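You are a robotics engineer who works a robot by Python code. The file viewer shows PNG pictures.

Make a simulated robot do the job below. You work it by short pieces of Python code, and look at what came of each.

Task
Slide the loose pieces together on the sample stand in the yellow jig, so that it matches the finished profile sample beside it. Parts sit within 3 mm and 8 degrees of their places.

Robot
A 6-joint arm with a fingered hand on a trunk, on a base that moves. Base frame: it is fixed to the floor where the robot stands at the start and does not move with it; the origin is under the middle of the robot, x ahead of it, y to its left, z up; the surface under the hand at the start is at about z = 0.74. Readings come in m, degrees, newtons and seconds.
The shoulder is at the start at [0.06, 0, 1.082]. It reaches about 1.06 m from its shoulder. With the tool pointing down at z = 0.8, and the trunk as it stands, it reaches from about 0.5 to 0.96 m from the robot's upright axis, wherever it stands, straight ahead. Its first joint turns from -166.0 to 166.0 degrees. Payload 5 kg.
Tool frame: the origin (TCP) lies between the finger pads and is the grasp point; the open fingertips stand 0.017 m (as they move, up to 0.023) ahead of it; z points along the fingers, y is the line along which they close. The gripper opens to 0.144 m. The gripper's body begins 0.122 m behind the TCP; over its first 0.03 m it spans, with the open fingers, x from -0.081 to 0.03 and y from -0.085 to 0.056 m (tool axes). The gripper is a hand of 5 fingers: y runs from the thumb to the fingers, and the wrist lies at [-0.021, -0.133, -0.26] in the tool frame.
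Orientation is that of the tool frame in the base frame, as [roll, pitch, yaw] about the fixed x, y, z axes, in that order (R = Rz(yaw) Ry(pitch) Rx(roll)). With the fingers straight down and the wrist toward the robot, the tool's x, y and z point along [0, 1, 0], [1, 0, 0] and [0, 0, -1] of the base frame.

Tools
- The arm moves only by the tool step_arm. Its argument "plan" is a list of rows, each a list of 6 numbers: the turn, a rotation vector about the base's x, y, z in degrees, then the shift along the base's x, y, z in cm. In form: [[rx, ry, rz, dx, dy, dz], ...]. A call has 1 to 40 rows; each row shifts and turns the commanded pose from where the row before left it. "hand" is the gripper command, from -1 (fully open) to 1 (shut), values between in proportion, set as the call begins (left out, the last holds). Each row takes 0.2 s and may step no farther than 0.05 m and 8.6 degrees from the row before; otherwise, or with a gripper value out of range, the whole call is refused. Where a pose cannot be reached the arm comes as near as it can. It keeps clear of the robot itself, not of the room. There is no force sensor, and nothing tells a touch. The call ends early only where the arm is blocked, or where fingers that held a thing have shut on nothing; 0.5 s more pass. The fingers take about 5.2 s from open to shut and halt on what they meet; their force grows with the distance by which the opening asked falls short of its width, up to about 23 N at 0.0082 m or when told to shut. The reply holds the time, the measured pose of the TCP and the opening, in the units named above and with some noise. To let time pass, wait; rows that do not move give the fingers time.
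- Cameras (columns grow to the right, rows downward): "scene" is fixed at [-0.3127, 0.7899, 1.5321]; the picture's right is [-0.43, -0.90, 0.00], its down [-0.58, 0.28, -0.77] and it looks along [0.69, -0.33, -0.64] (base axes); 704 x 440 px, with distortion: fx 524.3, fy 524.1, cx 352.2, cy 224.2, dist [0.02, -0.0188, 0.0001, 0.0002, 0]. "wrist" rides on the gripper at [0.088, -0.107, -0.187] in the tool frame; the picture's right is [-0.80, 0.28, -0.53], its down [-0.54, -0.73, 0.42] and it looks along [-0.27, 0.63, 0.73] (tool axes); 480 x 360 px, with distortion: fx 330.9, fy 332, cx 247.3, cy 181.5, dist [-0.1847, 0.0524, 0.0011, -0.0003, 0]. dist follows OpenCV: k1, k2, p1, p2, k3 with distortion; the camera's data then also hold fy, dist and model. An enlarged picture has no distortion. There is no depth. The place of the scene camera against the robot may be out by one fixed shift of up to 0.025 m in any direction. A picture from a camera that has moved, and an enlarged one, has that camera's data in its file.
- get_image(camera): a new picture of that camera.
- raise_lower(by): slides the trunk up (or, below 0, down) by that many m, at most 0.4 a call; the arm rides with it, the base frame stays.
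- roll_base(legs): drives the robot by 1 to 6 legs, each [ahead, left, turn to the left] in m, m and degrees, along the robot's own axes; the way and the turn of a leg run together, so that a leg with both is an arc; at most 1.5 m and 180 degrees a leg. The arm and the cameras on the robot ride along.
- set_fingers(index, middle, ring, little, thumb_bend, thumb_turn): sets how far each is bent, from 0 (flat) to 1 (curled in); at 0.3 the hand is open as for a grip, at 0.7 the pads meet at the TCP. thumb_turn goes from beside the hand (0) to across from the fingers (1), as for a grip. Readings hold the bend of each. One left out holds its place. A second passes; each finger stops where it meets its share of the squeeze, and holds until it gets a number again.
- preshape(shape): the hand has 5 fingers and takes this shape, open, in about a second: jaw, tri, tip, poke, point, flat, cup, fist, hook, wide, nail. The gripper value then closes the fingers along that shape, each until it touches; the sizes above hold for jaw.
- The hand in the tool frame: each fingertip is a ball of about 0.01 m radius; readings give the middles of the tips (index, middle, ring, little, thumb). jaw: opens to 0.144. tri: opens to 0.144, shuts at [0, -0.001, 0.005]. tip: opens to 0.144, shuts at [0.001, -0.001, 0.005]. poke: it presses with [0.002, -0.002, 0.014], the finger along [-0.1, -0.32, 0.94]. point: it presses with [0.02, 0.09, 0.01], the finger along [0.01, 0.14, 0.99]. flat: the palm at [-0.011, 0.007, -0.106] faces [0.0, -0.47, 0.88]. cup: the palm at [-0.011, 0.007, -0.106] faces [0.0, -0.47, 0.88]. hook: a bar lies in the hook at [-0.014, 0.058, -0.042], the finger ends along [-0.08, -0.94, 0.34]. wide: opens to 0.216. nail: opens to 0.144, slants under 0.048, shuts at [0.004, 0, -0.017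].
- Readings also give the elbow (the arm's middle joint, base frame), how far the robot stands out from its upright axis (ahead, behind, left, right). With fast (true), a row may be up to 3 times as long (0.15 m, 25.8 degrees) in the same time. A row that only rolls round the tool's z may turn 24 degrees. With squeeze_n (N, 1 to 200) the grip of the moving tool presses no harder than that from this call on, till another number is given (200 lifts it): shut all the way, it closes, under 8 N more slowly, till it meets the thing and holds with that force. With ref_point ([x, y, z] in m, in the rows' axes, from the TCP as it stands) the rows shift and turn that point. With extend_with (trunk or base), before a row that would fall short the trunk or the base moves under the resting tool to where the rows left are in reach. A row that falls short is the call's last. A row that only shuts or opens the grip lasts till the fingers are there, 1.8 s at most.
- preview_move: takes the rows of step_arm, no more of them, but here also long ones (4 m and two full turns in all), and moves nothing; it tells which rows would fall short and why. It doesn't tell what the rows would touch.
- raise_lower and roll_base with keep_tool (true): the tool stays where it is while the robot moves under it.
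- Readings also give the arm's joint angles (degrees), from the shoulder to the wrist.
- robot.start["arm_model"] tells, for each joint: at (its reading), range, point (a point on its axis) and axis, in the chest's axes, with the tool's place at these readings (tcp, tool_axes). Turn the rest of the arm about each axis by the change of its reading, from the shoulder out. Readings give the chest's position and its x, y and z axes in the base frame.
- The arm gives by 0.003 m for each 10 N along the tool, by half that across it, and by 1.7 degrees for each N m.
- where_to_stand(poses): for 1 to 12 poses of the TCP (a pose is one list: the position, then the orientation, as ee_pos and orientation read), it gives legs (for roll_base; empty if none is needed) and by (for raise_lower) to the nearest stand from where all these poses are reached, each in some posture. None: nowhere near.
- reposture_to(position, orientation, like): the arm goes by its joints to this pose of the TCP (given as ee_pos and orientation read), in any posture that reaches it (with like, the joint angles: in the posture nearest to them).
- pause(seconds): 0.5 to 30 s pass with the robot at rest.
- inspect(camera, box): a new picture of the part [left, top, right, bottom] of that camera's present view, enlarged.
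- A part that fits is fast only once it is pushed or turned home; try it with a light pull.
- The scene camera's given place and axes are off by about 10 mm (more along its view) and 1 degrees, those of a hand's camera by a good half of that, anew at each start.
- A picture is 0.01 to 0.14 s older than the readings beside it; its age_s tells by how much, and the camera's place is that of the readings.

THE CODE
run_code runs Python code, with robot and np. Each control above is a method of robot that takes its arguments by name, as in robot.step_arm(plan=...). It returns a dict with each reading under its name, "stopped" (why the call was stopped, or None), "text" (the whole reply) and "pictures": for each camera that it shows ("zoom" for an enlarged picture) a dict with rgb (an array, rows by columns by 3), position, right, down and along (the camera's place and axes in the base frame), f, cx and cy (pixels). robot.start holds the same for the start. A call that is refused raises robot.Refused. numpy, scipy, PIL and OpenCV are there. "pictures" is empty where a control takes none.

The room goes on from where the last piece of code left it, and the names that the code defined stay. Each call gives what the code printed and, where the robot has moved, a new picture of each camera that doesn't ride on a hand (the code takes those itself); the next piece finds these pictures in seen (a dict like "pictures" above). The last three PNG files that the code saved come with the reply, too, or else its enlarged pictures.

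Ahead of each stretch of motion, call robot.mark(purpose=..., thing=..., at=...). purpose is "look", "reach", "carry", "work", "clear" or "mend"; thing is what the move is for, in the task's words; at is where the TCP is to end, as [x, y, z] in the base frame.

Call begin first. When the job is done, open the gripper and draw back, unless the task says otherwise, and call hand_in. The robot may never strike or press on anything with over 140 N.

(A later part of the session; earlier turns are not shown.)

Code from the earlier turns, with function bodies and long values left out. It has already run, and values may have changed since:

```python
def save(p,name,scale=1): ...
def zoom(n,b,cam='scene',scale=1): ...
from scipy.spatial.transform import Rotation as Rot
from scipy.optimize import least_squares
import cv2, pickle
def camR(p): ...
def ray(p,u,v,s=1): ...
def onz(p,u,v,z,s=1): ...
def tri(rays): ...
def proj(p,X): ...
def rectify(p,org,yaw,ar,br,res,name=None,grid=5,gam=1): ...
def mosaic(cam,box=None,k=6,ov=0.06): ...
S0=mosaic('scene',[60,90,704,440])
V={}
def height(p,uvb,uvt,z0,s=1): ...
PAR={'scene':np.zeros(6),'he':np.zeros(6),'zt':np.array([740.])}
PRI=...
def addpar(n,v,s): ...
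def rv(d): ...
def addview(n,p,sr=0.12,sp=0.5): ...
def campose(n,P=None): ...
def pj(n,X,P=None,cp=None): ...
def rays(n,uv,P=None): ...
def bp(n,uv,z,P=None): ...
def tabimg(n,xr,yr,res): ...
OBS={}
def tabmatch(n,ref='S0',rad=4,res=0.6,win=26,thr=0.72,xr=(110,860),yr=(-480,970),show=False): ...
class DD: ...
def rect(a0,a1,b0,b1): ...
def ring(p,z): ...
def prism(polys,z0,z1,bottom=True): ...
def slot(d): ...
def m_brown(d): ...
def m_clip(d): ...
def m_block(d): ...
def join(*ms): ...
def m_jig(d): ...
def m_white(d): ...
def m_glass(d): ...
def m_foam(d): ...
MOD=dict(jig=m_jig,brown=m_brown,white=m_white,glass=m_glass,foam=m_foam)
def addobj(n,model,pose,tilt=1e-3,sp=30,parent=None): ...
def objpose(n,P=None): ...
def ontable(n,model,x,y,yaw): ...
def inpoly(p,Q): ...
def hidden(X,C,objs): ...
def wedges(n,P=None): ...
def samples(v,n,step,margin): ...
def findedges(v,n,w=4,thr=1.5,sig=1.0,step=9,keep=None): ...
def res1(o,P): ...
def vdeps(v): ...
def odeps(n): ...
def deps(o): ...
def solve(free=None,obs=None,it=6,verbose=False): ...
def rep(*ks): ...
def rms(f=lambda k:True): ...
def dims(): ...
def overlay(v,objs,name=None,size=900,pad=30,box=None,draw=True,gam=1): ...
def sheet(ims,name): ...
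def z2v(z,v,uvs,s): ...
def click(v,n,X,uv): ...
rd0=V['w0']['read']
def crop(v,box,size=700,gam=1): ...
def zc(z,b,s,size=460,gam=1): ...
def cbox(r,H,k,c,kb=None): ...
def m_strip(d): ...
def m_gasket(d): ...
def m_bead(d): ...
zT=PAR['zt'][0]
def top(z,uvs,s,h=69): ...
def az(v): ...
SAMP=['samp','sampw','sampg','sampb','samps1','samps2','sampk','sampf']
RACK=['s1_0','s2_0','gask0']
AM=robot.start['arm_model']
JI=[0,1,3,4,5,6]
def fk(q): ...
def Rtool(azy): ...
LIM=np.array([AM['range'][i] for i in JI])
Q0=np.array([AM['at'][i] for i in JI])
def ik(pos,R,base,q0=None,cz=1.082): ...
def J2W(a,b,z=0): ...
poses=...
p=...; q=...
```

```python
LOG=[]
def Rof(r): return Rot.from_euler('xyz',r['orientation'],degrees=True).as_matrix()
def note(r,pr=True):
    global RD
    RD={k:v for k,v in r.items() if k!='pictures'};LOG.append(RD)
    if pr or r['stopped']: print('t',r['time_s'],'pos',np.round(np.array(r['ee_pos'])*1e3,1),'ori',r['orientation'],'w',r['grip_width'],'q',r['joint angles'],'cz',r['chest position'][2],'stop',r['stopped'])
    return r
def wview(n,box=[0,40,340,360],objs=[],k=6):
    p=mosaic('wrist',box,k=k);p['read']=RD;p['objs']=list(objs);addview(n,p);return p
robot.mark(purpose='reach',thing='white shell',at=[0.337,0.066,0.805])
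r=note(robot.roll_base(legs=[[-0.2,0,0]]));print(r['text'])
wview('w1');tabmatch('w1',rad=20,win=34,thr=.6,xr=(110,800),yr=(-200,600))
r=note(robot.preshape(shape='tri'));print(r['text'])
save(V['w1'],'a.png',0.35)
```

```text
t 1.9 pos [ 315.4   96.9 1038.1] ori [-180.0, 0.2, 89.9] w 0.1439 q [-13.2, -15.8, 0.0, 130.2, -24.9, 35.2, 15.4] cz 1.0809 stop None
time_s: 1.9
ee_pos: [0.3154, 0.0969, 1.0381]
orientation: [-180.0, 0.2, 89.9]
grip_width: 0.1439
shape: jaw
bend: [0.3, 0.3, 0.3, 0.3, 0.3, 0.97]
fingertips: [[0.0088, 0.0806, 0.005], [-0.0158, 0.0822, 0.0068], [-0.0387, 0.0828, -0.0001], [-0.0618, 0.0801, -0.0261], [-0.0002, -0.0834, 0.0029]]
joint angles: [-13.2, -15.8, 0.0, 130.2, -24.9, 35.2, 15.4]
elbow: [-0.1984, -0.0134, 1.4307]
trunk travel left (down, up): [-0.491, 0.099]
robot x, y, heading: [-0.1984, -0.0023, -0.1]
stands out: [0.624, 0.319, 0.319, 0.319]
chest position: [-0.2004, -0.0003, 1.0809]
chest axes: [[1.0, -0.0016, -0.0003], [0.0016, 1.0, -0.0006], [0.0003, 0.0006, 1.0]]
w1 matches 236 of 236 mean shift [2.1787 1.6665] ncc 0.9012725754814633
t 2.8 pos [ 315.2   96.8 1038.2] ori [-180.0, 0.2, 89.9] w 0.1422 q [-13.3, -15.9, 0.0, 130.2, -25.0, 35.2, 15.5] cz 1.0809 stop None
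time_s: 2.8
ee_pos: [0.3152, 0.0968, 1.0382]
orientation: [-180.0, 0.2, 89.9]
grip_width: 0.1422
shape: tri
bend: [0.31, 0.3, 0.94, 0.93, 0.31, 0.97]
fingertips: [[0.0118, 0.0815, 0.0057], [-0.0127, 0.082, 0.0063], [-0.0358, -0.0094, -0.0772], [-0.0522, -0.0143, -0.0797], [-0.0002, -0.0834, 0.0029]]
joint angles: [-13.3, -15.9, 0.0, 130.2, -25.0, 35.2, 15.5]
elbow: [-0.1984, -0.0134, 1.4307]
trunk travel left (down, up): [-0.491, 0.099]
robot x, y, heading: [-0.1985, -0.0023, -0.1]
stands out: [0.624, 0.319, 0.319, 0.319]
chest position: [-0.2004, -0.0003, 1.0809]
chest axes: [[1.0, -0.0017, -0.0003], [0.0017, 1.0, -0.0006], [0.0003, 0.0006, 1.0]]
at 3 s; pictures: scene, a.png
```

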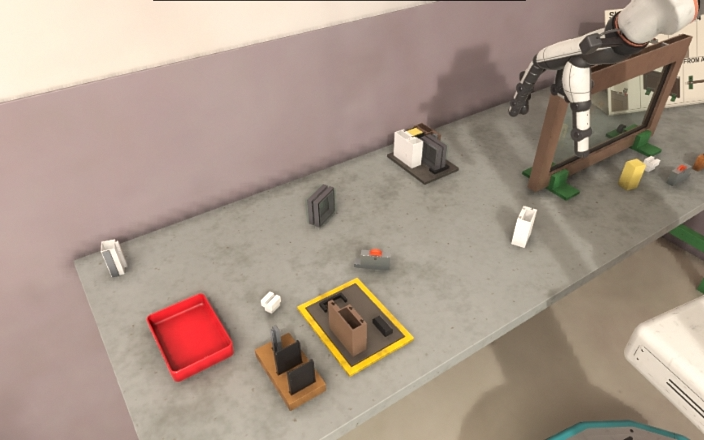

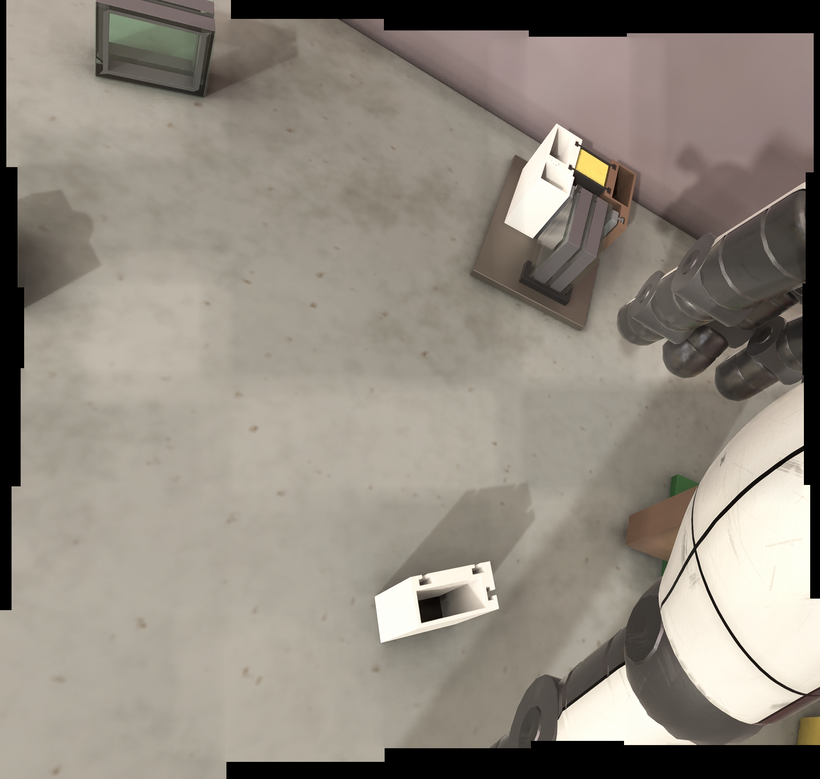

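```python
def poses_free(): return [k for k in PAR if k[:2]!='d_' and any(k in deps(o) for o in OBS.values())]
solve(['n_w1']);tabmatch('w1');findedges('w1','white0',6);findedges('w1','glass0',5);solve(it=4);findedges('w1','white0',2.5);findedges('w1','glass0',2.5);solve(it=3)
rep('scene','he','zt','n_w0','n_w1','o_white0','o_jig','d_H')
CMD=dict(p=np.array(RD['ee_pos'])*1e3,R=Rof(RD))
def hand(w): return float(np.clip(1-2*w/144.,-1,1))
def path(way,v=30,wmax=7,rnd=40,nmin=2):
    # way: list of (pos mm, R); rounded corners, eased
    Ps=[CMD['p']]+[np.array(w[0],float) for w in way];Rs=[CMD['R']]+[w[1] for w in way]
    ang=np.cumsum([np.zeros(3)]+[Rot.from_matrix(b@a.T).as_rotvec(degrees=True) for a,b in zip(Rs,Rs[1:])],0)
    fin=Rot.from_matrix(Rs[-1]@Rs[0].T).as_rotvec(degrees=True)
    if np.linalg.norm(fin-ang[-1])<10: ang[-1]=fin
    k=v/wmax;X=np.c_[Ps,ang*k];pts=[X[0]]
    for i in range(1,len(X)-1):
        a,b=X[i-1]-X[i],X[i+1]-X[i];la,lb=np.linalg.norm(a),np.linalg.norm(b)
        A=X[i]+a/la*min(rnd,la/2);B=X[i]+b/lb*min(rnd,lb/2)
        pts+=[(1-t)**2*A+2*t*(1-t)*X[i]+t*t*B for t in np.linspace(0,1,12)]
    pts=np.array(pts+[X[-1]]);dd=np.diff(pts,axis=0)
    s=np.r_[0,np.cumsum(np.maximum(np.linalg.norm(dd[:,:3],axis=1),np.linalg.norm(dd[:,3:],axis=1))+1e-9)]
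    for n in range(nmin,41):
        w=np.minimum(1,np.minimum(np.arange(n)+.6,np.arange(n)[::-1]+.5)/2.5)
        if w.max()/w.sum()*s[-1]<=v: break
    u=np.r_[0,np.cumsum(w)/w.sum()]*s[-1];Y=np.stack([np.interp(u,s,pts[:,j]) for j in range(6)],1)
    RR=[rv(y[3:]/k)@Rs[0] for y in Y]
    return [list(map(float,np.r_[Rot.from_matrix(RR[i+1]@RR[i].T).as_rotvec(degrees=True),(Y[i+1,:3]-Y[i,:3])/10])) for i in range(n)],Ps[-1],RR[-1]
def go(way,v=30,w=None,sq=None,rnd=40,nmin=2,wait=0,pr=True,wmax=7):
    rows,p,R=path(way,v,rnd=rnd,nmin=nmin,wmax=wmax);kw={}
    if w is not None: kw['hand']=hand(w)
    if sq is not None: kw['squeeze_n']=sq
    r=note(robot.step_arm(plan=rows+[[0]*6]*wait,**kw),pr);CMD.update(p=p,R=R)
    if pr: print('  rows',len(rows),'read-cmd',np.round(np.array(r['ee_pos'])*1e3-p,2),np.round(Rot.from_matrix(Rof(r)@R.T).as_rotvec(degrees=True),2))
    if r['stopped']: raise RuntimeError(r['text'])
    return r
def pv(way,v=30):
    r=robot.preview_move(plan=path(way,v)[0]);print(r['text'][:500]);return r
q=PAR['o_white0'];Rg=Rtool(q[3]+90)
way=[([q[0]-5,q[1]+8,960],Rtool(q[3]+82)),([q[0],q[1],850],Rg)]
pv(way)
go(way,v=22,w=56);print(RD['fingertips'])
wview('w2');tabmatch('w2',rad=15,thr=.6,xr=(110,800),yr=(-200,600));save(V['w2'],'a.png',0.35)
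```

```text
w1 matches 435 of 437 mean shift [0.0045 0.0109] ncc 0.9180242062985212
scene [  0.26  -0.54   0.65  13.7  -28.5  -26.17] +- [0.01 0.01 0.19 5.   4.92 3.72]
he [ 0.37  0.25  0.01 -2.62  0.36 -0.12] +- [0.13 0.12 0.16 4.15 4.23 4.33]
zt [742.93] +- [3.62]
n_w0 [-0.05 -0.01  0.02 -0.73 -0.1   0.02] +- [0.08 0.08 0.08 0.39 0.48 0.36]
n_w1 [ 0.04 -0.01 -0.02  0.72  0.12 -0.04] +- [0.08 0.08 0.08 0.39 0.48 0.36]
o_white0 [337.76  65.95   0.09 -53.31  -0.     0.  ] +- [4.67 4.44 0.08 0.19 0.   0.  ]
o_jig [205.75 534.11 752.09   8.69  -0.    -0.  ] +- [4.74 4.47 3.73 0.2  0.   0.  ]
d_H [69.19] +- [0.15]
every row is in reach
fingertips at the last pose, as now bent (base frame): [[0.396, 0.124, 0.846], [0.412, 0.104, 0.845], [0.352, 0.031, 0.927], [0.358, 0.015, 0.93], [0.272, 0.016, 0.848]]
t 6.4 pos [337.8  65.3 851.6] ori [180.0, -0.1, 126.6] w 0.057 q [4.7, 11.7, 0.0, 132.2, 68.1, 28.1, -116.0] cz 1.0809 stop None
  rows 12 read-cmd [ 0.04 -0.65  1.6 ] [ 0.08  0.06 -0.09]
[[0.0129, 0.0375, 0.005], [-0.0123, 0.0373, 0.0056], [-0.0356, -0.0105, -0.0781], [-0.052, -0.0112, -0.0876], [-0.0006, -0.0389, 0.0038]]
w2 matches 287 of 289 mean shift [2.6511 2.7444] ncc 0.902823698229906
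at 6 s; pictures: scene, a.png
```

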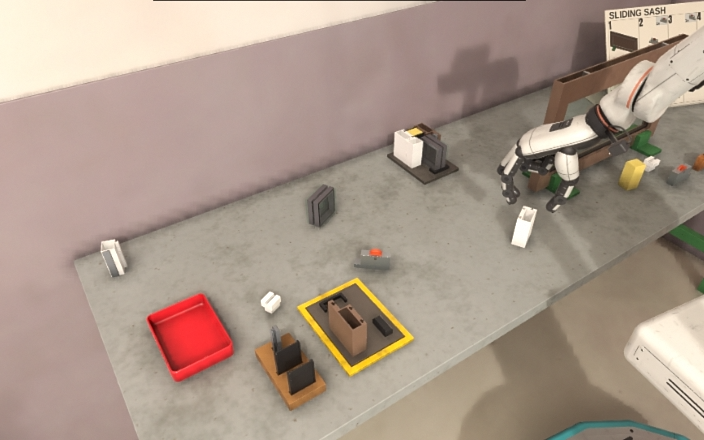

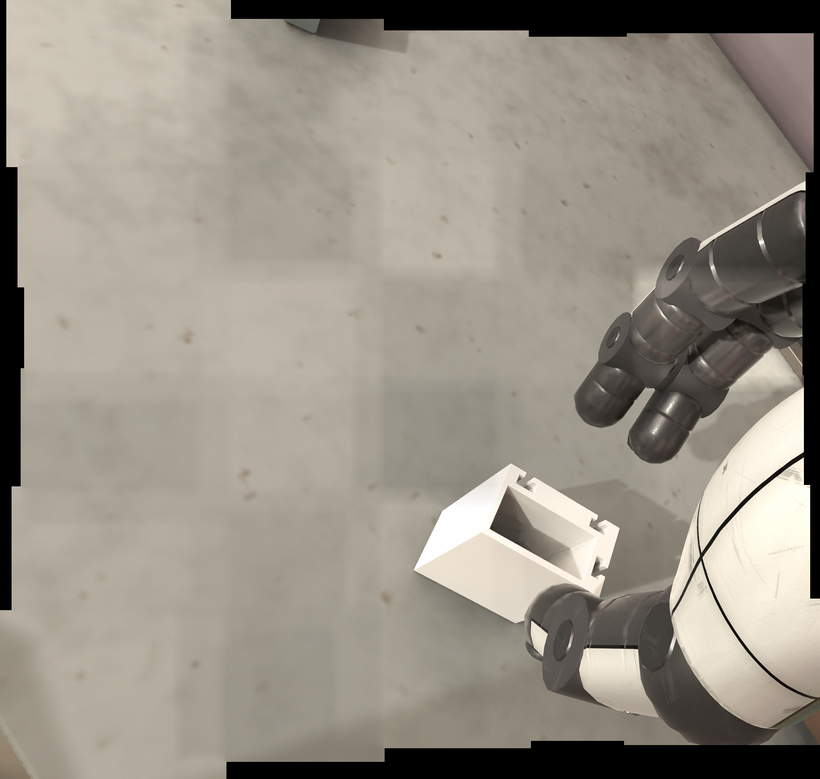

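```python
def toolpose(v,P=None):
    P=P or PAR;q=P['n_'+v];p=V[v]
    return rv(q[:3])@p['R0']@RCT,p['tcp']+q[3:]
RCT=Rot.from_matrix([V[v]['R0'].T@Rof(V[v]['read']) for v in('w0','w1','w2')]).mean().as_matrix()
for v in('w0','w1','w2'): print((V[v]['p0']-V[v]['tcp'])@(V[v]['R0']@RCT),Rot.from_matrix(V[v]['R0']@RCT@Rof(V[v]['read']).T).as_rotvec(degrees=True))
def tips(v,P=None): R,t=toolpose(v,P);return np.array(V[v]['read']['fingertips'])*1e3@R.T+t
def sview(n,X,objs=[],pad=12):
    u=(pj('S0',X)-[S0['cx'],S0['cy']])/S0['f'];r2=(u**2).sum(1)[:,None];u=u*(1+.02*r2-.0188*r2**2)*524.3+[352.2,224.2]
    p=mosaic('scene',[*(u.min(0)-pad),*(u.max(0)+pad)]);p['objs']=list(objs);addview(n,p)
def tipimg(v,wv,size=700,fing=[0,1,4]):
    T=tips(wv)[fing];u=pj(v,T);c=campose(v)[1];rr=10*V[v]['f']/np.linalg.norm(T-c,axis=1);pad=rr.max()*2.5
    x0,y0=np.maximum(0,u.min(0)-pad).astype(int);x1,y1=(u.max(0)+pad).astype(int);s=size/max(x1-x0,y1-y0);im=crop(v,[x0,y0,x1,y1],size)
    for t in T:
        d=(t-c)/np.linalg.norm(t-c);e1=np.cross(d,[0,0,1]);e1/=np.linalg.norm(e1);e2=np.cross(d,e1)
        for q in (pj(v,[t+10*(np.cos(a)*e1+np.sin(a)*e2) for a in np.linspace(0,6.28,40)])-[x0,y0])*s: cv2.circle(im,(int(q[0]),int(q[1])),1,(0,255,0),-1)
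    return im
solve(['n_w2']);tabmatch('w2');findedges('w2','white0',8);solve(it=4);findedges('w2','white0',3);solve(it=3)
rep('scene','he','zt','n_w0','n_w1','n_w2','o_white0','o_jig','d_H');rms(lambda k:k[1] in('w1','w2'))
sview('S2',tips('w2'));sheet([tipimg('w2','w2'),tipimg('S2','w2')],'a.png')
```

```text
[  88.1604 -108.1397 -187.5111] [ 0.075  -0.0384  0.0225]
[  87.9558 -107.4202 -187.9912] [ 0.0271 -0.0133  0.0588]
[  89.1127 -108.258  -187.4051] [-0.113  -0.0191 -0.081 ]
w2 matches 274 of 274 mean shift [-0.0021  0.0016] ncc 0.9174448547572115
scene [  0.26  -0.55   0.66  14.52 -29.37 -25.79] +- [0.01 0.01 0.18 2.88 2.74 3.69]
he [ 0.4   0.28 -0.01 -0.85 -0.06  1.02] +- [0.12 0.1  0.15 2.09 1.89 2.77]
zt [742.38] +- [3.59]
n_w0 [-0.03  0.04  0.01 -0.61 -0.1  -0.3 ] +- [0.07 0.07 0.07 0.38 0.48 0.31]
n_w1 [ 0.06  0.03 -0.03  0.58  0.09 -0.37] +- [0.07 0.07 0.07 0.38 0.47 0.31]
n_w2 [ 0.02 -0.09  0.03  0.02  0.04  0.66] +- [0.07 0.07 0.07 0.49 0.49 0.35]
o_white0 [339.49  64.21   0.05 -53.28  -0.     0.  ] +- [1.01 1.   0.07 0.18 0.   0.  ]
o_jig [207.22 532.97 751.56   8.71  -0.    -0.  ] +- [2.13 1.48 3.69 0.19 0.   0.  ]
d_H [69.31] +- [0.13]
w1/S0 n870 0.10; w1/white0 n265 0.46; w1/glass0 n153 0.40; w2/S0 n548 0.10; w2/white0 n396 0.37
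at 6 s; pictures: a.png
```

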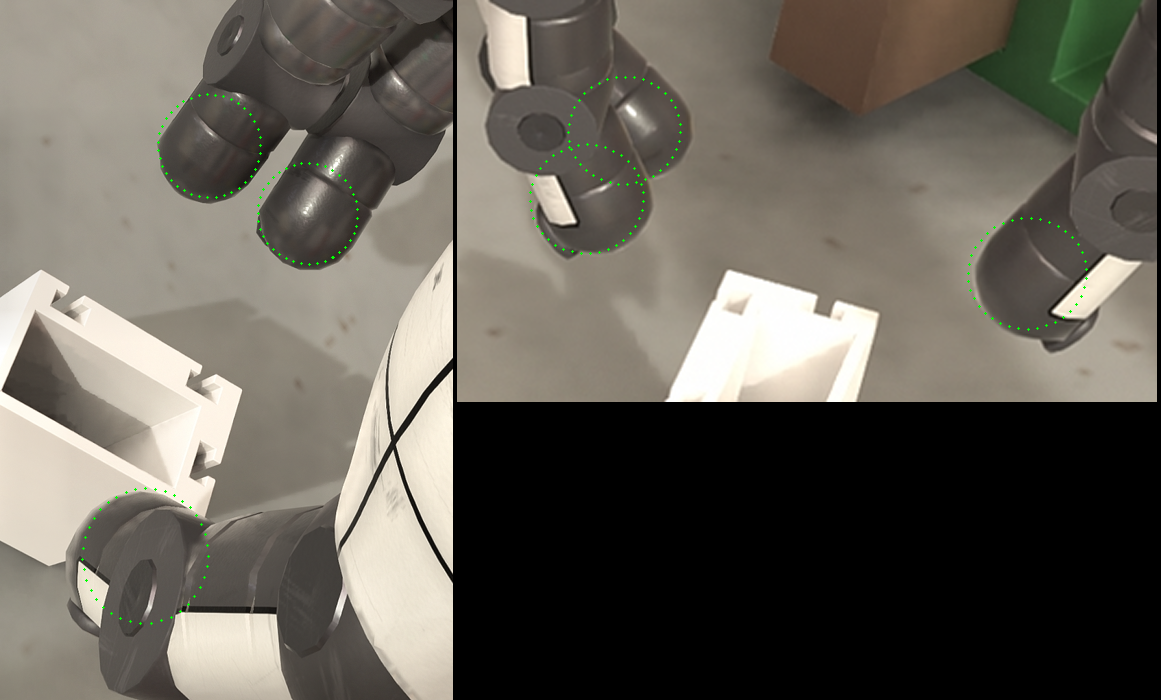

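```python
def updtool():
    global RCT,TCT
    ws=[v for v in V if V[v]['cam']=='wrist']
    RCT=Rot.from_matrix([V[v]['R0'].T@Rof(V[v]['read']) for v in ws]).mean().as_matrix()
    TCT=np.mean([(V[v]['tcp']-V[v]['p0'])@V[v]['R0'] for v in ws],0)
updtool()
def toolpose(v,P=None):
    P=P or PAR;q=P['n_'+v];p=V[v];N=rv(q[:3])
    return N@p['R0']@RCT,p['tcp']+N@(p['p0']+p['R0']@TCT-p['tcp'])+q[3:]
addpar('rt',[10,10,10,10,10],0.4)
def tipobs(v,wv,fing=[0,1,4],wmm=2.0):
    c=campose(v)[1];UV=[];F=[];im=V[v]['rgb'][...,1]
    for f in fing:
        t=tips(wv)[f];d=(t-c)/np.linalg.norm(t-c);e1=np.cross(d,[0,0,1]);e1/=np.linalg.norm(e1);e2=np.cross(d,e1)
        rr=np.arange(10-wmm,10+wmm,0.05)
        for a in np.linspace(0,2*np.pi,48,endpoint=False):
            e=np.cos(a)*e1+np.sin(a)*e2
            ax=toolpose(wv)[0]@np.array([0,0.45 if f==4 else -0.3,0.9])
            if e@ax<0.02: continue
            u=pj(v,t+rr[:,None]*e).astype(np.float32);x0,y0=np.maximum(0,u.min(0).astype(int)-4);x1,y1=u.max(0).astype(int)+5
            sub=im[y0:y1,x0:x1].astype(np.float32)
            if sub.size==0: continue
            g=cv2.remap(sub,u[None,:,0]-np.float32(x0),u[None,:,1]-np.float32(y0),cv2.INTER_CUBIC)[0]
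            dg=g[8:]-g[:-8];j=dg.argmax()
            if dg[j]>18 and 0<j<len(dg)-1: UV.append(u[j+4]);F.append(f)
    UV=np.array(UV,float);F=np.array(F)
    def fn(P):
        o,d=rays(v,UV,P);r=(np.linalg.norm(np.cross(tips(wv,P)[F]-o,d),axis=1)-P['rt'][F])/0.8
        return r/(1+(r/0.7)**2)**0.3
    OBS[('tip',v,wv)]=dict(type='fn',fn=fn,deps=vdeps(v)|{'n_'+wv,'rt'})
for w in(2.5,1.2):
    tipobs('w2','w2',[0,1],w);tipobs('S2','w2',wmm=w);tipobs('w1','w1',[0,1],w);solve(it=3)
rep('scene','he','zt','n_w0','n_w1','n_w2','o_white0','o_jig','d_H','rt');rms(lambda k:k[0]=='tip')
sheet([tipimg('w2','w2',500),tipimg('S2','w2',600)],'a.png')
print(toolpose('w2')[1]-CMD['p'])
```

```text
scene [  0.26  -0.54   0.68  15.2  -28.68 -26.59] +- [0.01 0.01 0.15 2.01 2.16 0.88]
he [ 0.4   0.24 -0.04 -1.54 -0.97  2.01] +- [0.1  0.09 0.12 0.41 0.56 0.5 ]
zt [741.68] +- [0.58]
n_w0 [-0.03  0.01 -0.01 -0.87  0.08 -0.3 ] +- [0.07 0.07 0.07 0.35 0.44 0.31]
n_w1 [ 0.06 -0.   -0.04  0.34  0.21 -0.37] +- [0.07 0.07 0.07 0.31 0.35 0.31]
n_w2 [ 0.03 -0.11  0.01  0.51 -0.27  0.67] +- [0.07 0.07 0.07 0.31 0.35 0.34]
o_white0 [340.29  65.21   0.05 -53.26  -0.     0.  ] +- [0.4  0.43 0.07 0.15 0.   0.  ]
o_jig [207.88 533.86 750.88   8.73  -0.    -0.  ] +- [1.38 0.98 1.03 0.16 0.   0.  ]
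d_H [69.3] +- [0.12]
rt [ 9.86  9.93 10.   10.   10.27] +- [0.17 0.18 0.4  0.4  0.25]
w2/w2 n48 0.41; S2/w2 n46 0.33; w1/w1 n46 0.30
[-0.1305 -0.5482  2.0426]
at 6 s; pictures: a.png
```

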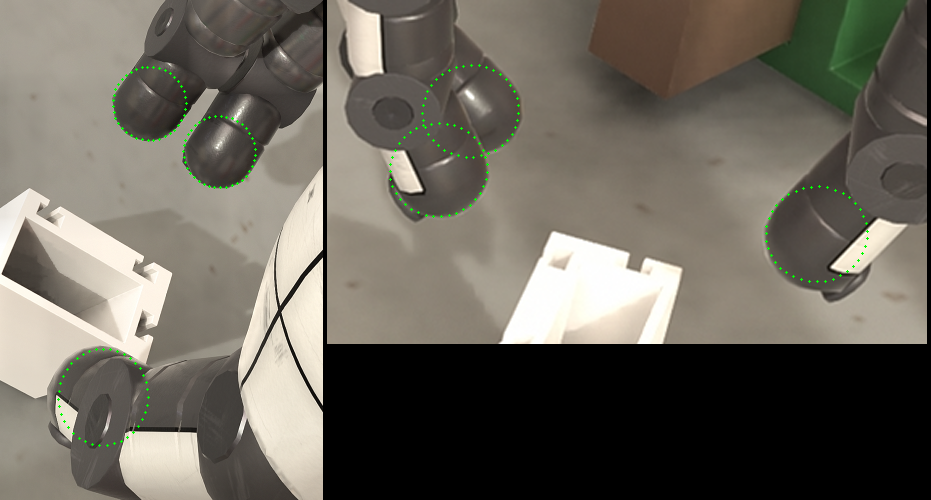

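```python
q=PAR['o_white0'];Rg=Rtool(q[3]+90)
pg=np.array([q[0],q[1],803.7])+Rg@[0,0.7,0]
go([(pg,Rg)],v=14,w=40);print(RD['fingertips'])
def grip(sq,n=1):
    r=note(robot.step_arm(plan=[[0]*6]*n,hand=1,squeeze_n=sq));print(r['fingertips'],np.round(np.array(r['ee_pos'])*1e3-CMD['p'],2));return r
r=grip(10);print(r['text'][-200:])
wview('w3',box=[90,110,340,360]);tabmatch('w3',xr=(150,700),yr=(-200,400));solve(['n_w3']);rep('n_w3');overlay('w3',['white0'],'a.png',pad=250)
```

```text
t 8.0 pos [342.1  64.8 804.7] ori [180.0, -0.1, 126.6] w 0.0393 q [4.7, 19.0, 0.0, 131.5, 83.1, 27.1, -131.9] cz 1.0808 stop None
  rows 6 read-cmd [ 1.25 -0.83  1.  ] [ 0.08  0.06 -0.14]
[[0.0128, 0.0291, 0.0064], [-0.0129, 0.0295, 0.0047], [-0.0356, -0.0105, -0.0781], [-0.052, -0.0112, -0.0876], [-0.0003, -0.0294, 0.0051]]
t 9.5 pos [342.   64.8 804.5] ori [180.0, -0.1, 126.6] w 0.0268 q [4.7, 19.0, 0.0, 131.6, 83.3, 27.1, -132.1] cz 1.0808 stop None
[[0.0119, 0.0209, 0.0049], [-0.0124, 0.0219, 0.0048], [-0.0349, -0.0097, -0.0873], [-0.0507, -0.0103, -0.0956], [-0.0003, -0.0237, 0.0028]] [ 1.15 -0.83  0.8 ]
 heading: [-0.1985, -0.0023, -0.1]
stands out: [0.621, 0.319, 0.319, 0.319]
chest position: [-0.1997, -0.0, 1.0808]
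chest axes: [[1.0, -0.0017, -0.0009], [0.0017, 1.0, -0.0004], [0.0009, 0.0004, 1.0]]
w3 matches 35 of 37 mean shift [0.0205 0.387 ] ncc 0.8809973801885332
n_w3 [ 0.05 -0.07  0.03 -0.61 -0.    0.61] +- [0.08 0.05 0.03 0.11 0.13 0.3 ]
at 10 s; pictures: scene, a.png
```

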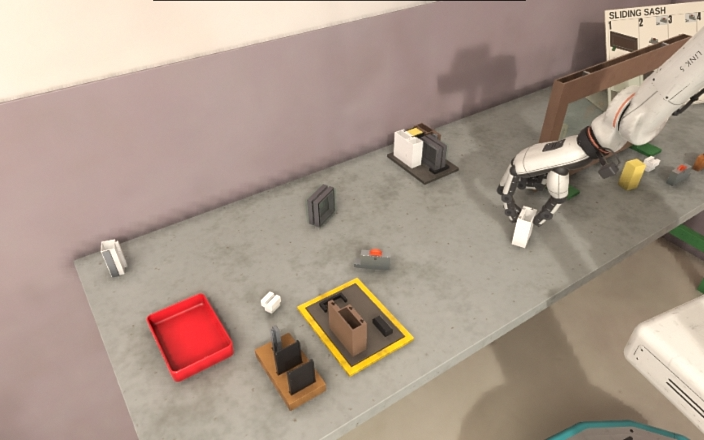

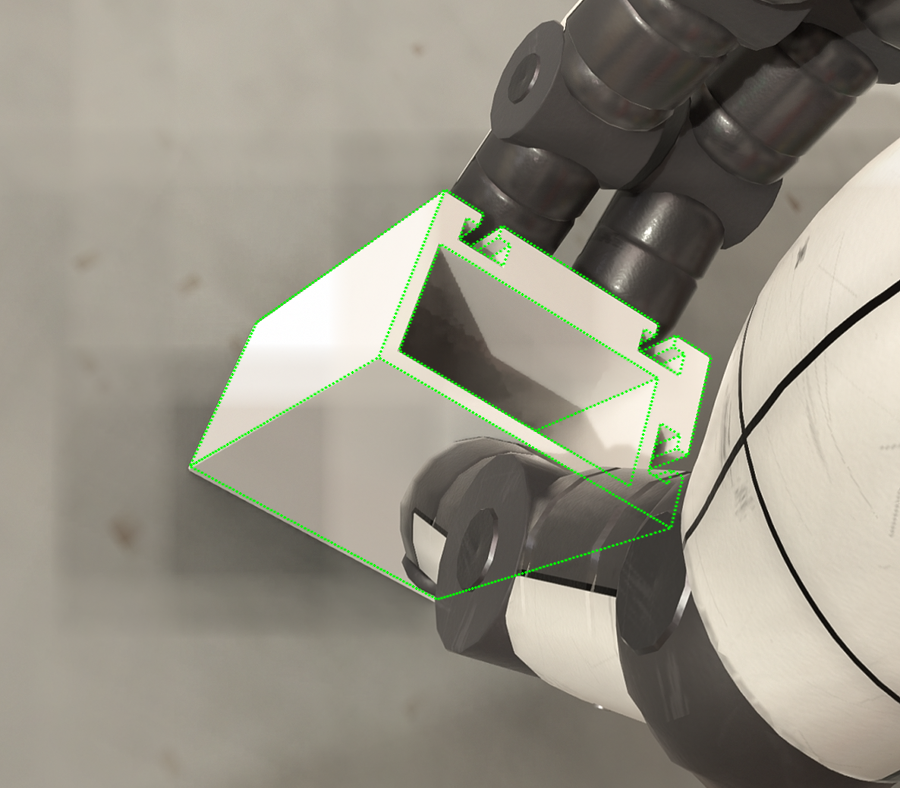

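```python
def inhand(v,n):
    Rt,tt=toolpose(v);Ro,to=objpose(n);return Rt.T@Ro,Rt.T@(to-tt)
def toolfor(G,a,b,z,yaw=0):
    Ro=objpose('jig')[0]@rv([0,0,yaw]);Rt=Ro@G[0].T;return J2W(a,b,z)-Rt@G[1],Rt
G=inhand('w3','white0');print(G)
pt,Rt=toolfor(G,25.72,-76.6,21)
robot.mark(purpose='carry',thing='white shell',at=list(toolfor(G,25.72,-76.6,0)[0]/1e3))
way=[(CMD['p']+[0,0,65],CMD['R']),(pt+[0,0,45],Rt),(pt,Rt)]
pv(way);go(way,v=35)
wview('w4',objs=['jig']);tabmatch('w4',rad=8,thr=.65,xr=(90,800),yr=(200,950));solve(['n_w4']);rep('n_w4')
def held(n,model,v,G):
    Rt,tt=toolpose(v);Ro,to=Rt@G[0],tt+Rt@G[1];Rj,tj=objpose('jig');Ro=Rj.T@Ro;to=Rj.T@(to-tj)
    y=az(Ro[:,0]);e=Rot.from_matrix(rv([0,0,-y])@Ro).as_rotvec(degrees=True)
    addobj(n,model,[*to,y,e[0],e[1]],tilt=5,sp=5,parent='jig');V[v]['objs'].append(n)
held('white4','white','w4',G)
sview('S4',np.r_[wedges('white4').reshape(-1,3),wedges('jig').reshape(-1,3)],objs=['jig','white4'])
sheet([overlay('w4',['jig','white4'],size=800),overlay('S4',['jig','white4'],size=700)],'a.png')
```

```text
(array([[-1.    ,  0.0038, -0.0005],
       [ 0.0038,  1.    ,  0.0012],
       [ 0.0005,  0.0012, -1.    ]]), array([ 1.2504, -1.3759, 63.7538]))
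every row is in reach
fingertips at the last pose, as now bent (base frame): [[0.231, 0.481, 0.832], [0.255, 0.486, 0.832], [0.283, 0.458, 0.924], [0.298, 0.46, 0.932], [0.25, 0.439, 0.834]]
t 13.5 pos [244.7 463.8 836.7] ori [-179.9, -0.1, -171.6] w 0.0268 q [-38.3, 32.3, 0.0, 102.4, 43.6, 45.7, -114.6] cz 1.0809 stop None
  rows 17 read-cmd [-1.24  0.28  1.06] [-0.19  0.1  -0.11]
w4 matches 61 of 61 mean shift [ 1.6597 -2.3298] ncc 0.890277985666619
n_w4 [ 0.05 -0.13 -0.1   1.06 -3.47  0.82] +- [0.03 0.05 0.01 0.09 0.06 0.21]
at 13 s; pictures: scene, a.png
```

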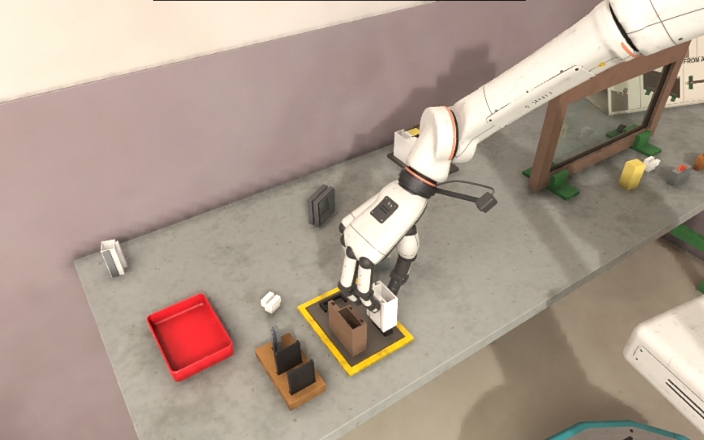

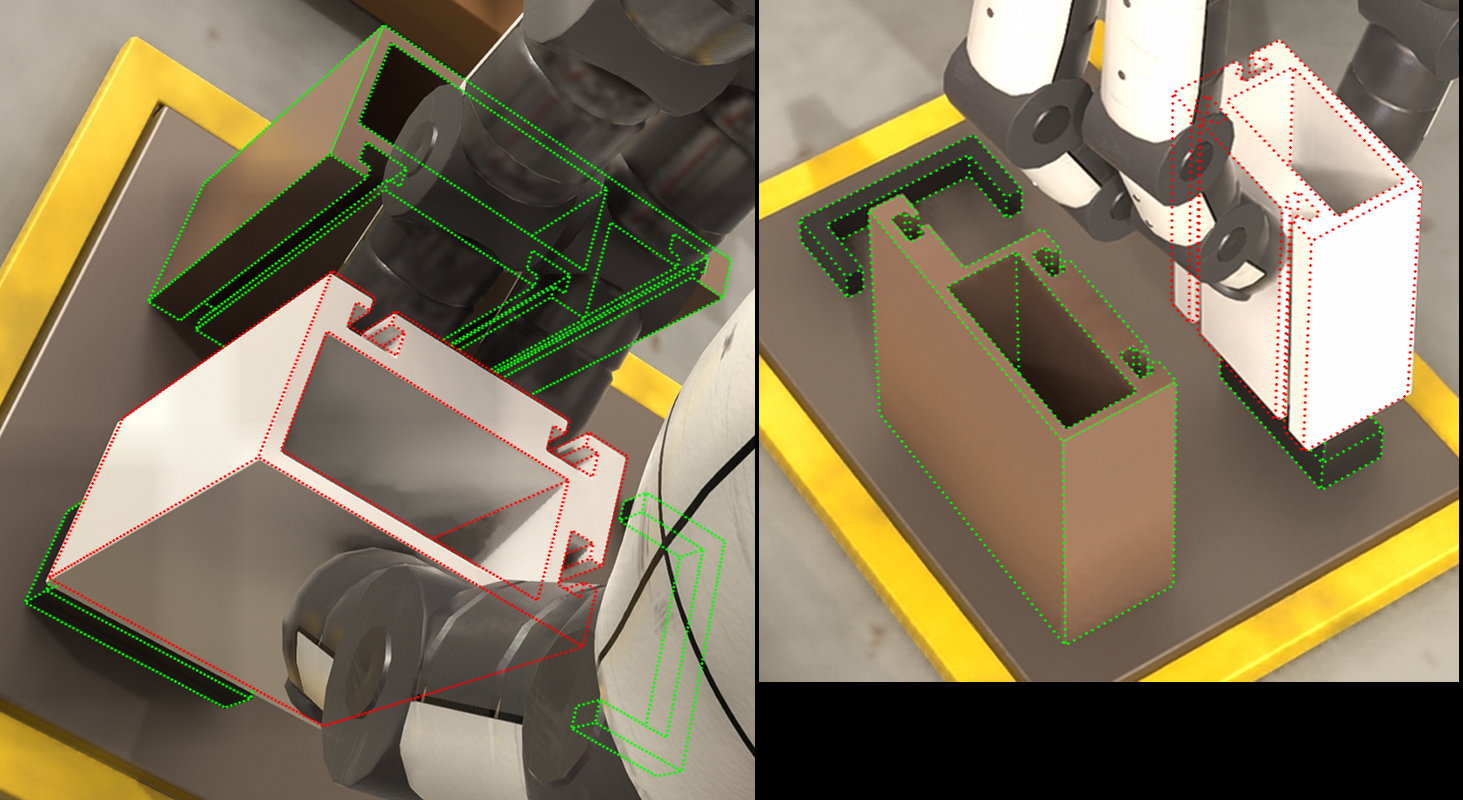

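```python
def handkeep(v,wv,extra=None):
    R,t=toolpose(wv);F=np.array(V[wv]['read']['fingertips'])*1e3;B=[]
    for i,f in enumerate(F):
        if i<4 and f[2]<-12:
            B+=[(f,13),(np.array([f[0],25,-40]),22),(np.array([f[0],30,-65]),24),(np.array([f[0],5,-45]),18)];continue
        ch=[f,f+[0,6,-18],f+[0,14,-45],np.array([f[0],35,-90])] if i<4 else [f,f+[0,-9,-20],f+[0,-16,-55],np.array([-5,-45,-110])]
        for a,b in zip(ch,ch[1:]): B+=[(a+(b-a)*s,12 if i<4 else 13.5) for s in np.linspace(0,1,6)]
    def keep(I,uv,X):
        c=campose(v)[1];D=c-X;L=np.linalg.norm(D,axis=1);D/=L[:,None];ok=np.ones(len(X),bool)
        for b,r in B:
            w=R@b+t-X;s=(w*D).sum(1);ok&=~((s>0)&(np.linalg.norm(w-D*s[:,None],axis=1)<r))
        if V[v]['cam']=='wrist':
            n=(uv-[V[v]['cx'],V[v]['cy']])/V[v]['f'];ok&=n[:,0]<0.1
        if extra is not None: ok&=extra(I,uv,X)
        return ok
    return keep
def fit(objs,views,wv,ws=(6,3,2),free=None,extra=None,thr=1.5):
    for w in ws:
        ks=[]
        for v in views:
            for n in objs:
                if findedges(v,n,w*(1.4 if V[v]['cam']=='wrist' else 1),keep=handkeep(v,wv,extra),thr=thr): ks.append(('edge',v,n))
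                else: OBS.pop(('edge',v,n),None)
        solve(free or ['o_'+n for n in objs],it=4)
fit(['jig'],['w4','S4'],'w4',free=['n_w4']);fit(['white4'],['w4','S4'],'w4');solve(it=4)
fit(['jig'],['w4','S4'],'w4',free=['n_w4'],ws=(2,));fit(['white4'],['w4','S4'],'w4',ws=(2,));solve(it=2)
rep('scene','he','zt','n_w0','n_w1','n_w2','n_w3','n_w4','o_jig','o_white4');rms(lambda k:k[1] in('w4','S4'));dims()
print(inhand('w4','white4'),inhand('w3','white0'))
```

```text
scene [  0.26  -0.55   0.67  12.14 -25.64 -24.32] +- [0.01 0.01 0.07 0.94 1.   0.68]
he [ 0.38  0.29 -0.03 -1.92 -1.24  0.34] +- [0.06 0.06 0.07 0.31 0.34 0.39]
zt [741.17] +- [0.51]
n_w0 [-0.    0.01  0.02 -0.35  0.17 -0.21] +- [0.06 0.06 0.05 0.31 0.33 0.27]
n_w1 [ 0.08  0.01 -0.02  0.13  0.32 -0.26] +- [0.06 0.06 0.05 0.25 0.27 0.27]
n_w2 [ 0.04 -0.08  0.04  0.48  0.12  0.14] +- [0.06 0.05 0.05 0.25 0.25 0.25]
n_w3 [ 0.02 -0.01  0.06 -0.68  0.36  0.13] +- [0.09 0.07 0.06 0.27 0.27 0.35]
n_w4 [ 0.03 -0.09 -0.07  0.41 -0.96  0.19] +- [0.06 0.06 0.05 0.45 0.42 0.26]
o_jig [206.73 535.98 750.31   8.76  -0.    -0.  ] +- [0.52 0.48 0.51 0.07 0.   0.  ]
o_white4 [ 24.45 -78.3   23.75   0.09  -0.72   0.52] +- [0.05 0.09 0.06 0.05 0.03 0.04]
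w4/S0 n122 0.13; w4/jig n289 0.29; S4/jig n295 0.36; w4/white4 n345 0.43; S4/white4 n173 0.38
{'H': 69.65, 'L': 51.72, 'Wd': 28.85, 'wall': 2.39, 'LL': 77.6, 'lipT': 8.38, 'sa': 8.89, 'sg': 68.65, 'cw': 8.19, 'cd': 3.88, 'nw': 3.54, 'nd': 2.11, 'gap': 33.99, 'sb': 9.93, 'bk_c': 0.5, 'bk_h1': 9.4, 'bk_h2': 13.86, 'bk_ch': 2.41, 'cl_a0': 111.76, 'cl_a1': 128.41, 'cl_a2': 133.44, 'cl_b': 36.83, 'cl_wi': 40.57, 'cl_wo': 49.57, 'cl_h': 7.56, 'gl_l': 68.56, 'gl_t': 39.26, 'gl_p': 5.25, 'gl_h': 68.93, 'bd_l': 25.66, 'bd_w': 30.95, 'bd_wall': 1.53, 'bd_h': 69.48, 'fo_a': 29.98, 'fo_b': 32.08, 'fo_h': 68.67, 'fo_c': 0.52, 'fo_ch': 1.06, 'st_l': 44.94, 'ht': 2.83, 'hw': 6.88, 'tw': 2.0, 'ck': 0.96, 'ch': 1.38, 'st_h': 69.75, 'ga_a': 13.77, 'ga_b0': 4.58, 'ga_b1': 12.09, 'bd_rb': 10.12, 'bd_r': 4.57, 'bd_la0': -3.14, 'bd_la1': 10.7, 'bd_lt': 3.97}
(array([[-0.9999,  0.0092, -0.0063],
       [ 0.0092,  0.9999,  0.0103],
       [ 0.0064,  0.0102, -0.9999]]), array([ 1.9597, -2.7804, 63.6519])) (array([[-1.    ,  0.0032, -0.0003],
       [ 0.0032,  1.    ,  0.0001],
       [ 0.0003,  0.0001, -1.    ]]), array([ 1.5891, -1.8071, 63.8417]))
at 13 s; pictures: none, as the robot has not moved
```

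```python
PRI['d_L']=(np.array([52.]),np.array([.05]));PRI['d_H']=(np.array([70.]),np.array([.07]));solve(it=3)
D=DD(PAR)
def correct(n,a,b,z,yaw=0,tilt=(0,0),cmd=None):
    cmd=cmd or CMD
    Ro,to=objpose(n);Rn=objpose('jig')[0]@rv([0,0,yaw])@rv([*tilt,0]);dR=Rn@Ro.T
    return J2W(a,b,z)+dR@(cmd['p']-to),dR@cmd['R']
CNT=[4];FIX=['jig']
def measure(model,G,ws=(5,3,2),box=[60,130,300,360],show=True,extra=None,size=720,gam=1,tab=True):
    CNT[0]+=1;i=CNT[0];w,s,n='w%d'%i,'S%d'%i,'%s%d'%(model,i)
    prev=[k for k in PAR if k[:3]=='n_w'][-1]
    wview(w,box=box,objs=FIX);V[w]['cmd']=dict(CMD);PAR['n_'+w]=PAR[prev].copy()
    if tab:
        tabmatch(w,rad=5,thr=.65,xr=(90,800),yr=(200,950));solve(['n_'+w])
    held(n,model,w,G)
    sview(s,np.r_[wedges(n).reshape(-1,3),[J2W(0,0,70),J2W(78,0,70),J2W(0,-92,70),J2W(78,-92,70),J2W(0,-29,30)]],objs=FIX+[n],pad=6)
    fit(FIX[:2],[w],w,free=['n_'+w],ws=(4,2))
    fit([n],[w,s],w,ws=ws,extra=extra)
    rep('n_'+w,'o_'+n);rms(lambda k:k[1] in(w,s));G2=inhand(w,n)
    Rt,tt=toolpose(w);Rj=objpose('jig')[0]
    print('moved in hand',np.round(G2[1]-G[1],2),np.round(Rot.from_matrix(G2[0]@G[0].T).as_rotvec(degrees=True),2),' tool-cmd (jig axes)',np.round((tt-CMD['p'])@Rj,2),np.round(Rot.from_matrix(Rt@CMD['R'].T).as_rotvec(degrees=True)@Rj,2))
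    if show: sheet([overlay(w,[n],size=size,pad=130,gam=gam),overlay(s,[n],size=size,pad=60,gam=gam)],'a.png')
    return n,G2
WA,WB=D.L/2,-(1.5*D.Wd+D.gap);print(WA,WB);rep('o_white4')
G=inhand('w4','white4');print('tool-cmd',(toolpose('w4')[1]-CMD['p'])@objpose('jig')[0])
go([correct('white4',WA,WB,14.5)],v=6)
n,G=measure('white',G)
```

```text
25.955827773249275 -77.53314615298368
o_white4 [ 24.55 -78.56  23.83   0.1   -0.72   0.51] +- [0.04 0.06 0.05 0.05 0.03 0.04]
tool-cmd [-1.2698  2.8462  1.8294]
t 14.3 pos [246.9 465.1 827.8] ori [179.3, 0.5, -171.7] w 0.0268 q [-38.0, 33.1, 0.0, 103.0, 46.8, 44.7, -117.8] cz 1.0809 stop None
  rows 2 read-cmd [0.16 1.21 1.48] [-0.09  0.02 -0.11]
w5 matches 14 of 15 mean shift [-1.5707  0.9647] ncc 0.8020760544708797
n_w5 [ 0.1   0.03  0.04 -1.12  0.25  0.77] +- [0.06 0.03 0.03 0.04 0.09 0.08]
o_white5 [ 26.98 -77.33  14.4    0.06   0.14  -0.1 ] +- [0.02 0.02 0.04 0.03 0.02 0.03]
w5/S0 n28 0.10; w5/jig n300 0.27; w5/white5 n347 0.41; S5/white5 n175 0.40
moved in hand [-0.05  0.01  0.04] [ 0.02 -0.04 -0.  ]  tool-cmd (jig axes) [-0.37  2.85  1.8 ] [-0.04  0.13 -0.13]
at 14 s; pictures: scene, a.png
```

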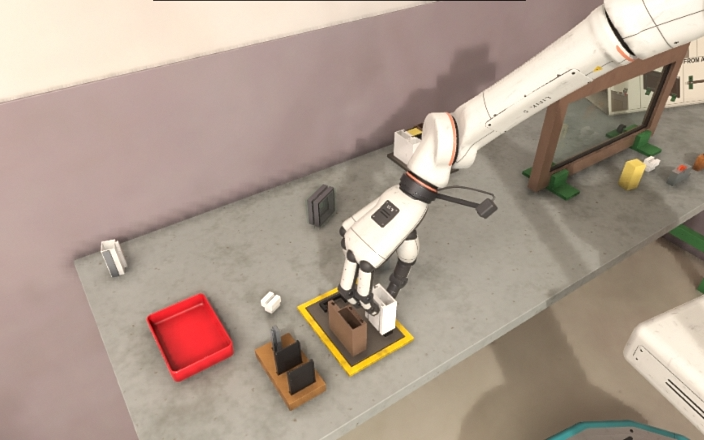

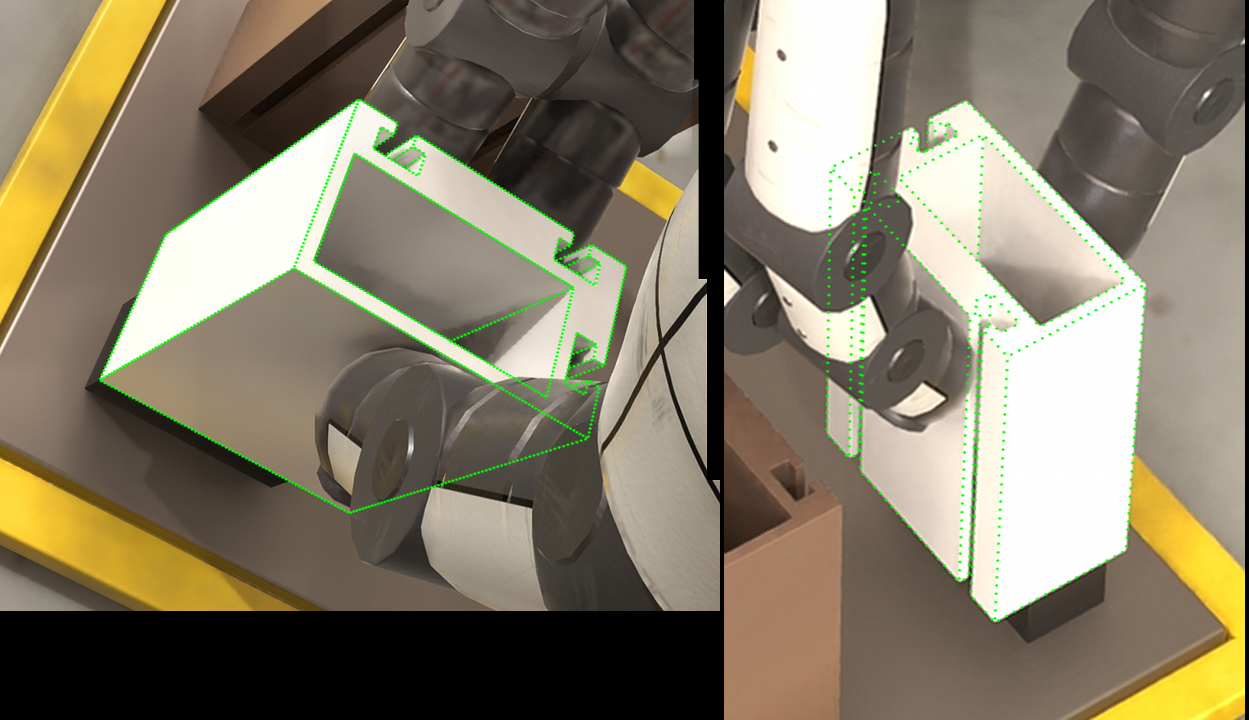

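```python
go([correct(n,WA,WB,11),correct(n,WA,WB,0.0)],v=5,rnd=2)
n,G=measure('white',G)
```

```text
t 16.0 pos [246.9 463.8 816.2] ori [178.5, 0.5, -171.8] w 0.0265 q [-37.5, 34.4, 0.0, 103.6, 50.1, 44.1, -121.5] cz 1.081 stop None
  rows 6 read-cmd [1.06 0.11 4.28] [ 0.85  0.06 -0.14]
w6 matches 20 of 22 mean shift [ 0.8539 -1.3033] ncc 0.8177414983510971
n_w6 [-0.09 -0.02  0.03 -0.37 -0.05 -0.24] +- [0.04 0.03 0.03 0.05 0.11 0.1 ]
o_white6 [ 26.32 -77.36   2.06  -0.44   3.29   0.19] +- [0.02 0.03 0.04 0.04 0.03 0.03]
w6/S0 n40 0.16; w6/jig n260 0.32; w6/white6 n236 0.40; S6/white6 n176 0.42
moved in hand [ 0.44  1.48 -0.17] [-2.37  0.38  0.5 ]  tool-cmd (jig axes) [0.21 0.52 3.67] [ 0.87 -0.06 -0.09]
at 16 s; pictures: scene, a.png
```

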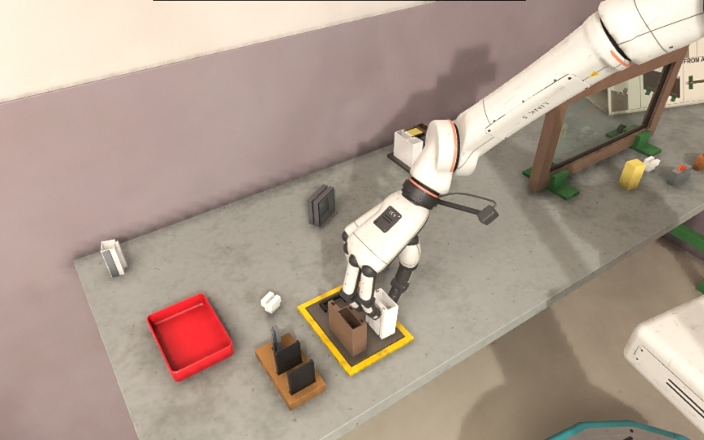

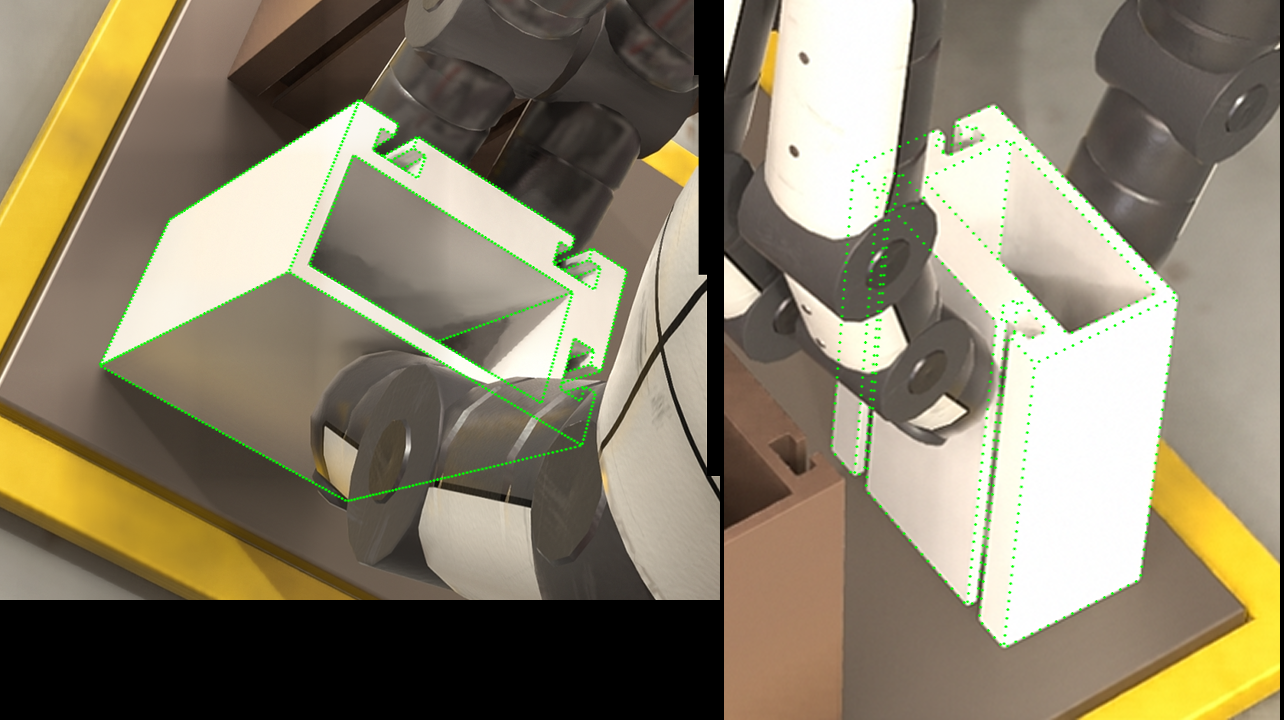

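```python
print(LOG[-2]['fingertips'],LOG[-2]['bend']);print(RD['text'])
zoom('a',[310,250,430,365],scale=2)
save(V['w6'],'b.png',0.6)
for r in LOG[-4:]:
    R,t,_=fk([r['joint angles'][i] for i in JI]);A=np.array(r['chest axes']);print((A@t+r['chest position'])*1e3,r['ee_pos'],A.ravel())
```

```text
[[0.0119, 0.0209, 0.0049], [-0.0124, 0.0219, 0.0048], [-0.0361, -0.0057, -0.0933], [-0.0527, -0.0077, -0.0999], [-0.0003, -0.0237, 0.0028]] [0.64, 0.64, 1.0, 1.0, 0.62, 1.0]
time_s: 16.0
ee_pos: [0.2469, 0.4638, 0.8162]
orientation: [178.5, 0.5, -171.8]
grip_width: 0.0265
shape: tri
bend: [0.64, 0.65, 1.0, 1.0, 0.61, 1.0]
fingertips: [[0.0119, 0.0203, 0.0053], [-0.012, 0.0203, 0.0044], [-0.0361, -0.0057, -0.0933], [-0.0527, -0.0077, -0.0999], [0.0, -0.0257, 0.0046]]
joint angles: [-37.5, 34.4, 0.0, 103.6, 50.1, 44.1, -121.5]
elbow: [0.0448, 0.1411, 1.3509]
joints allow a turn about the tool's z of: [40.0, -70.0]
trunk travel left (down, up): [-0.491, 0.099]
robot x, y, heading: [-0.1985, -0.0024, -0.1]
stands out: [0.547, 0.319, 0.542, 0.319]
chest position: [-0.2003, 0.0021, 1.081]
chest axes: [[1.0, -0.0018, -0.0007], [0.0018, 1.0, -0.001], [0.0007, 0.001, 1.0]]
a {'f': 2016.3, 'cx': 283.4, 'cy': -99.4} (442, 704, 3)
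[340.6317  65.5103 805.0722] [0.342, 0.0648, 0.8045] [ 1.     -0.0017 -0.0009  0.0017  1.     -0.0004  0.0009  0.0004  1.    ]
[243.8606 466.9336 839.7475] [0.2447, 0.4638, 0.8367] [ 1.     -0.0016 -0.0009  0.0016  1.     -0.0016  0.0009  0.0016  1.    ]
[245.5887 467.4828 830.7575] [0.2469, 0.4651, 0.8278] [ 1.     -0.0017 -0.0009  0.0017  1.     -0.0016  0.0009  0.0016  1.    ]
[244.6323 464.9155 816.8541] [0.2469, 0.4638, 0.8162] [ 1.     -0.0018 -0.0007  0.0018  1.     -0.001   0.0007  0.001   1.    ]
at 16 s; pictures: a.png, b.png
```

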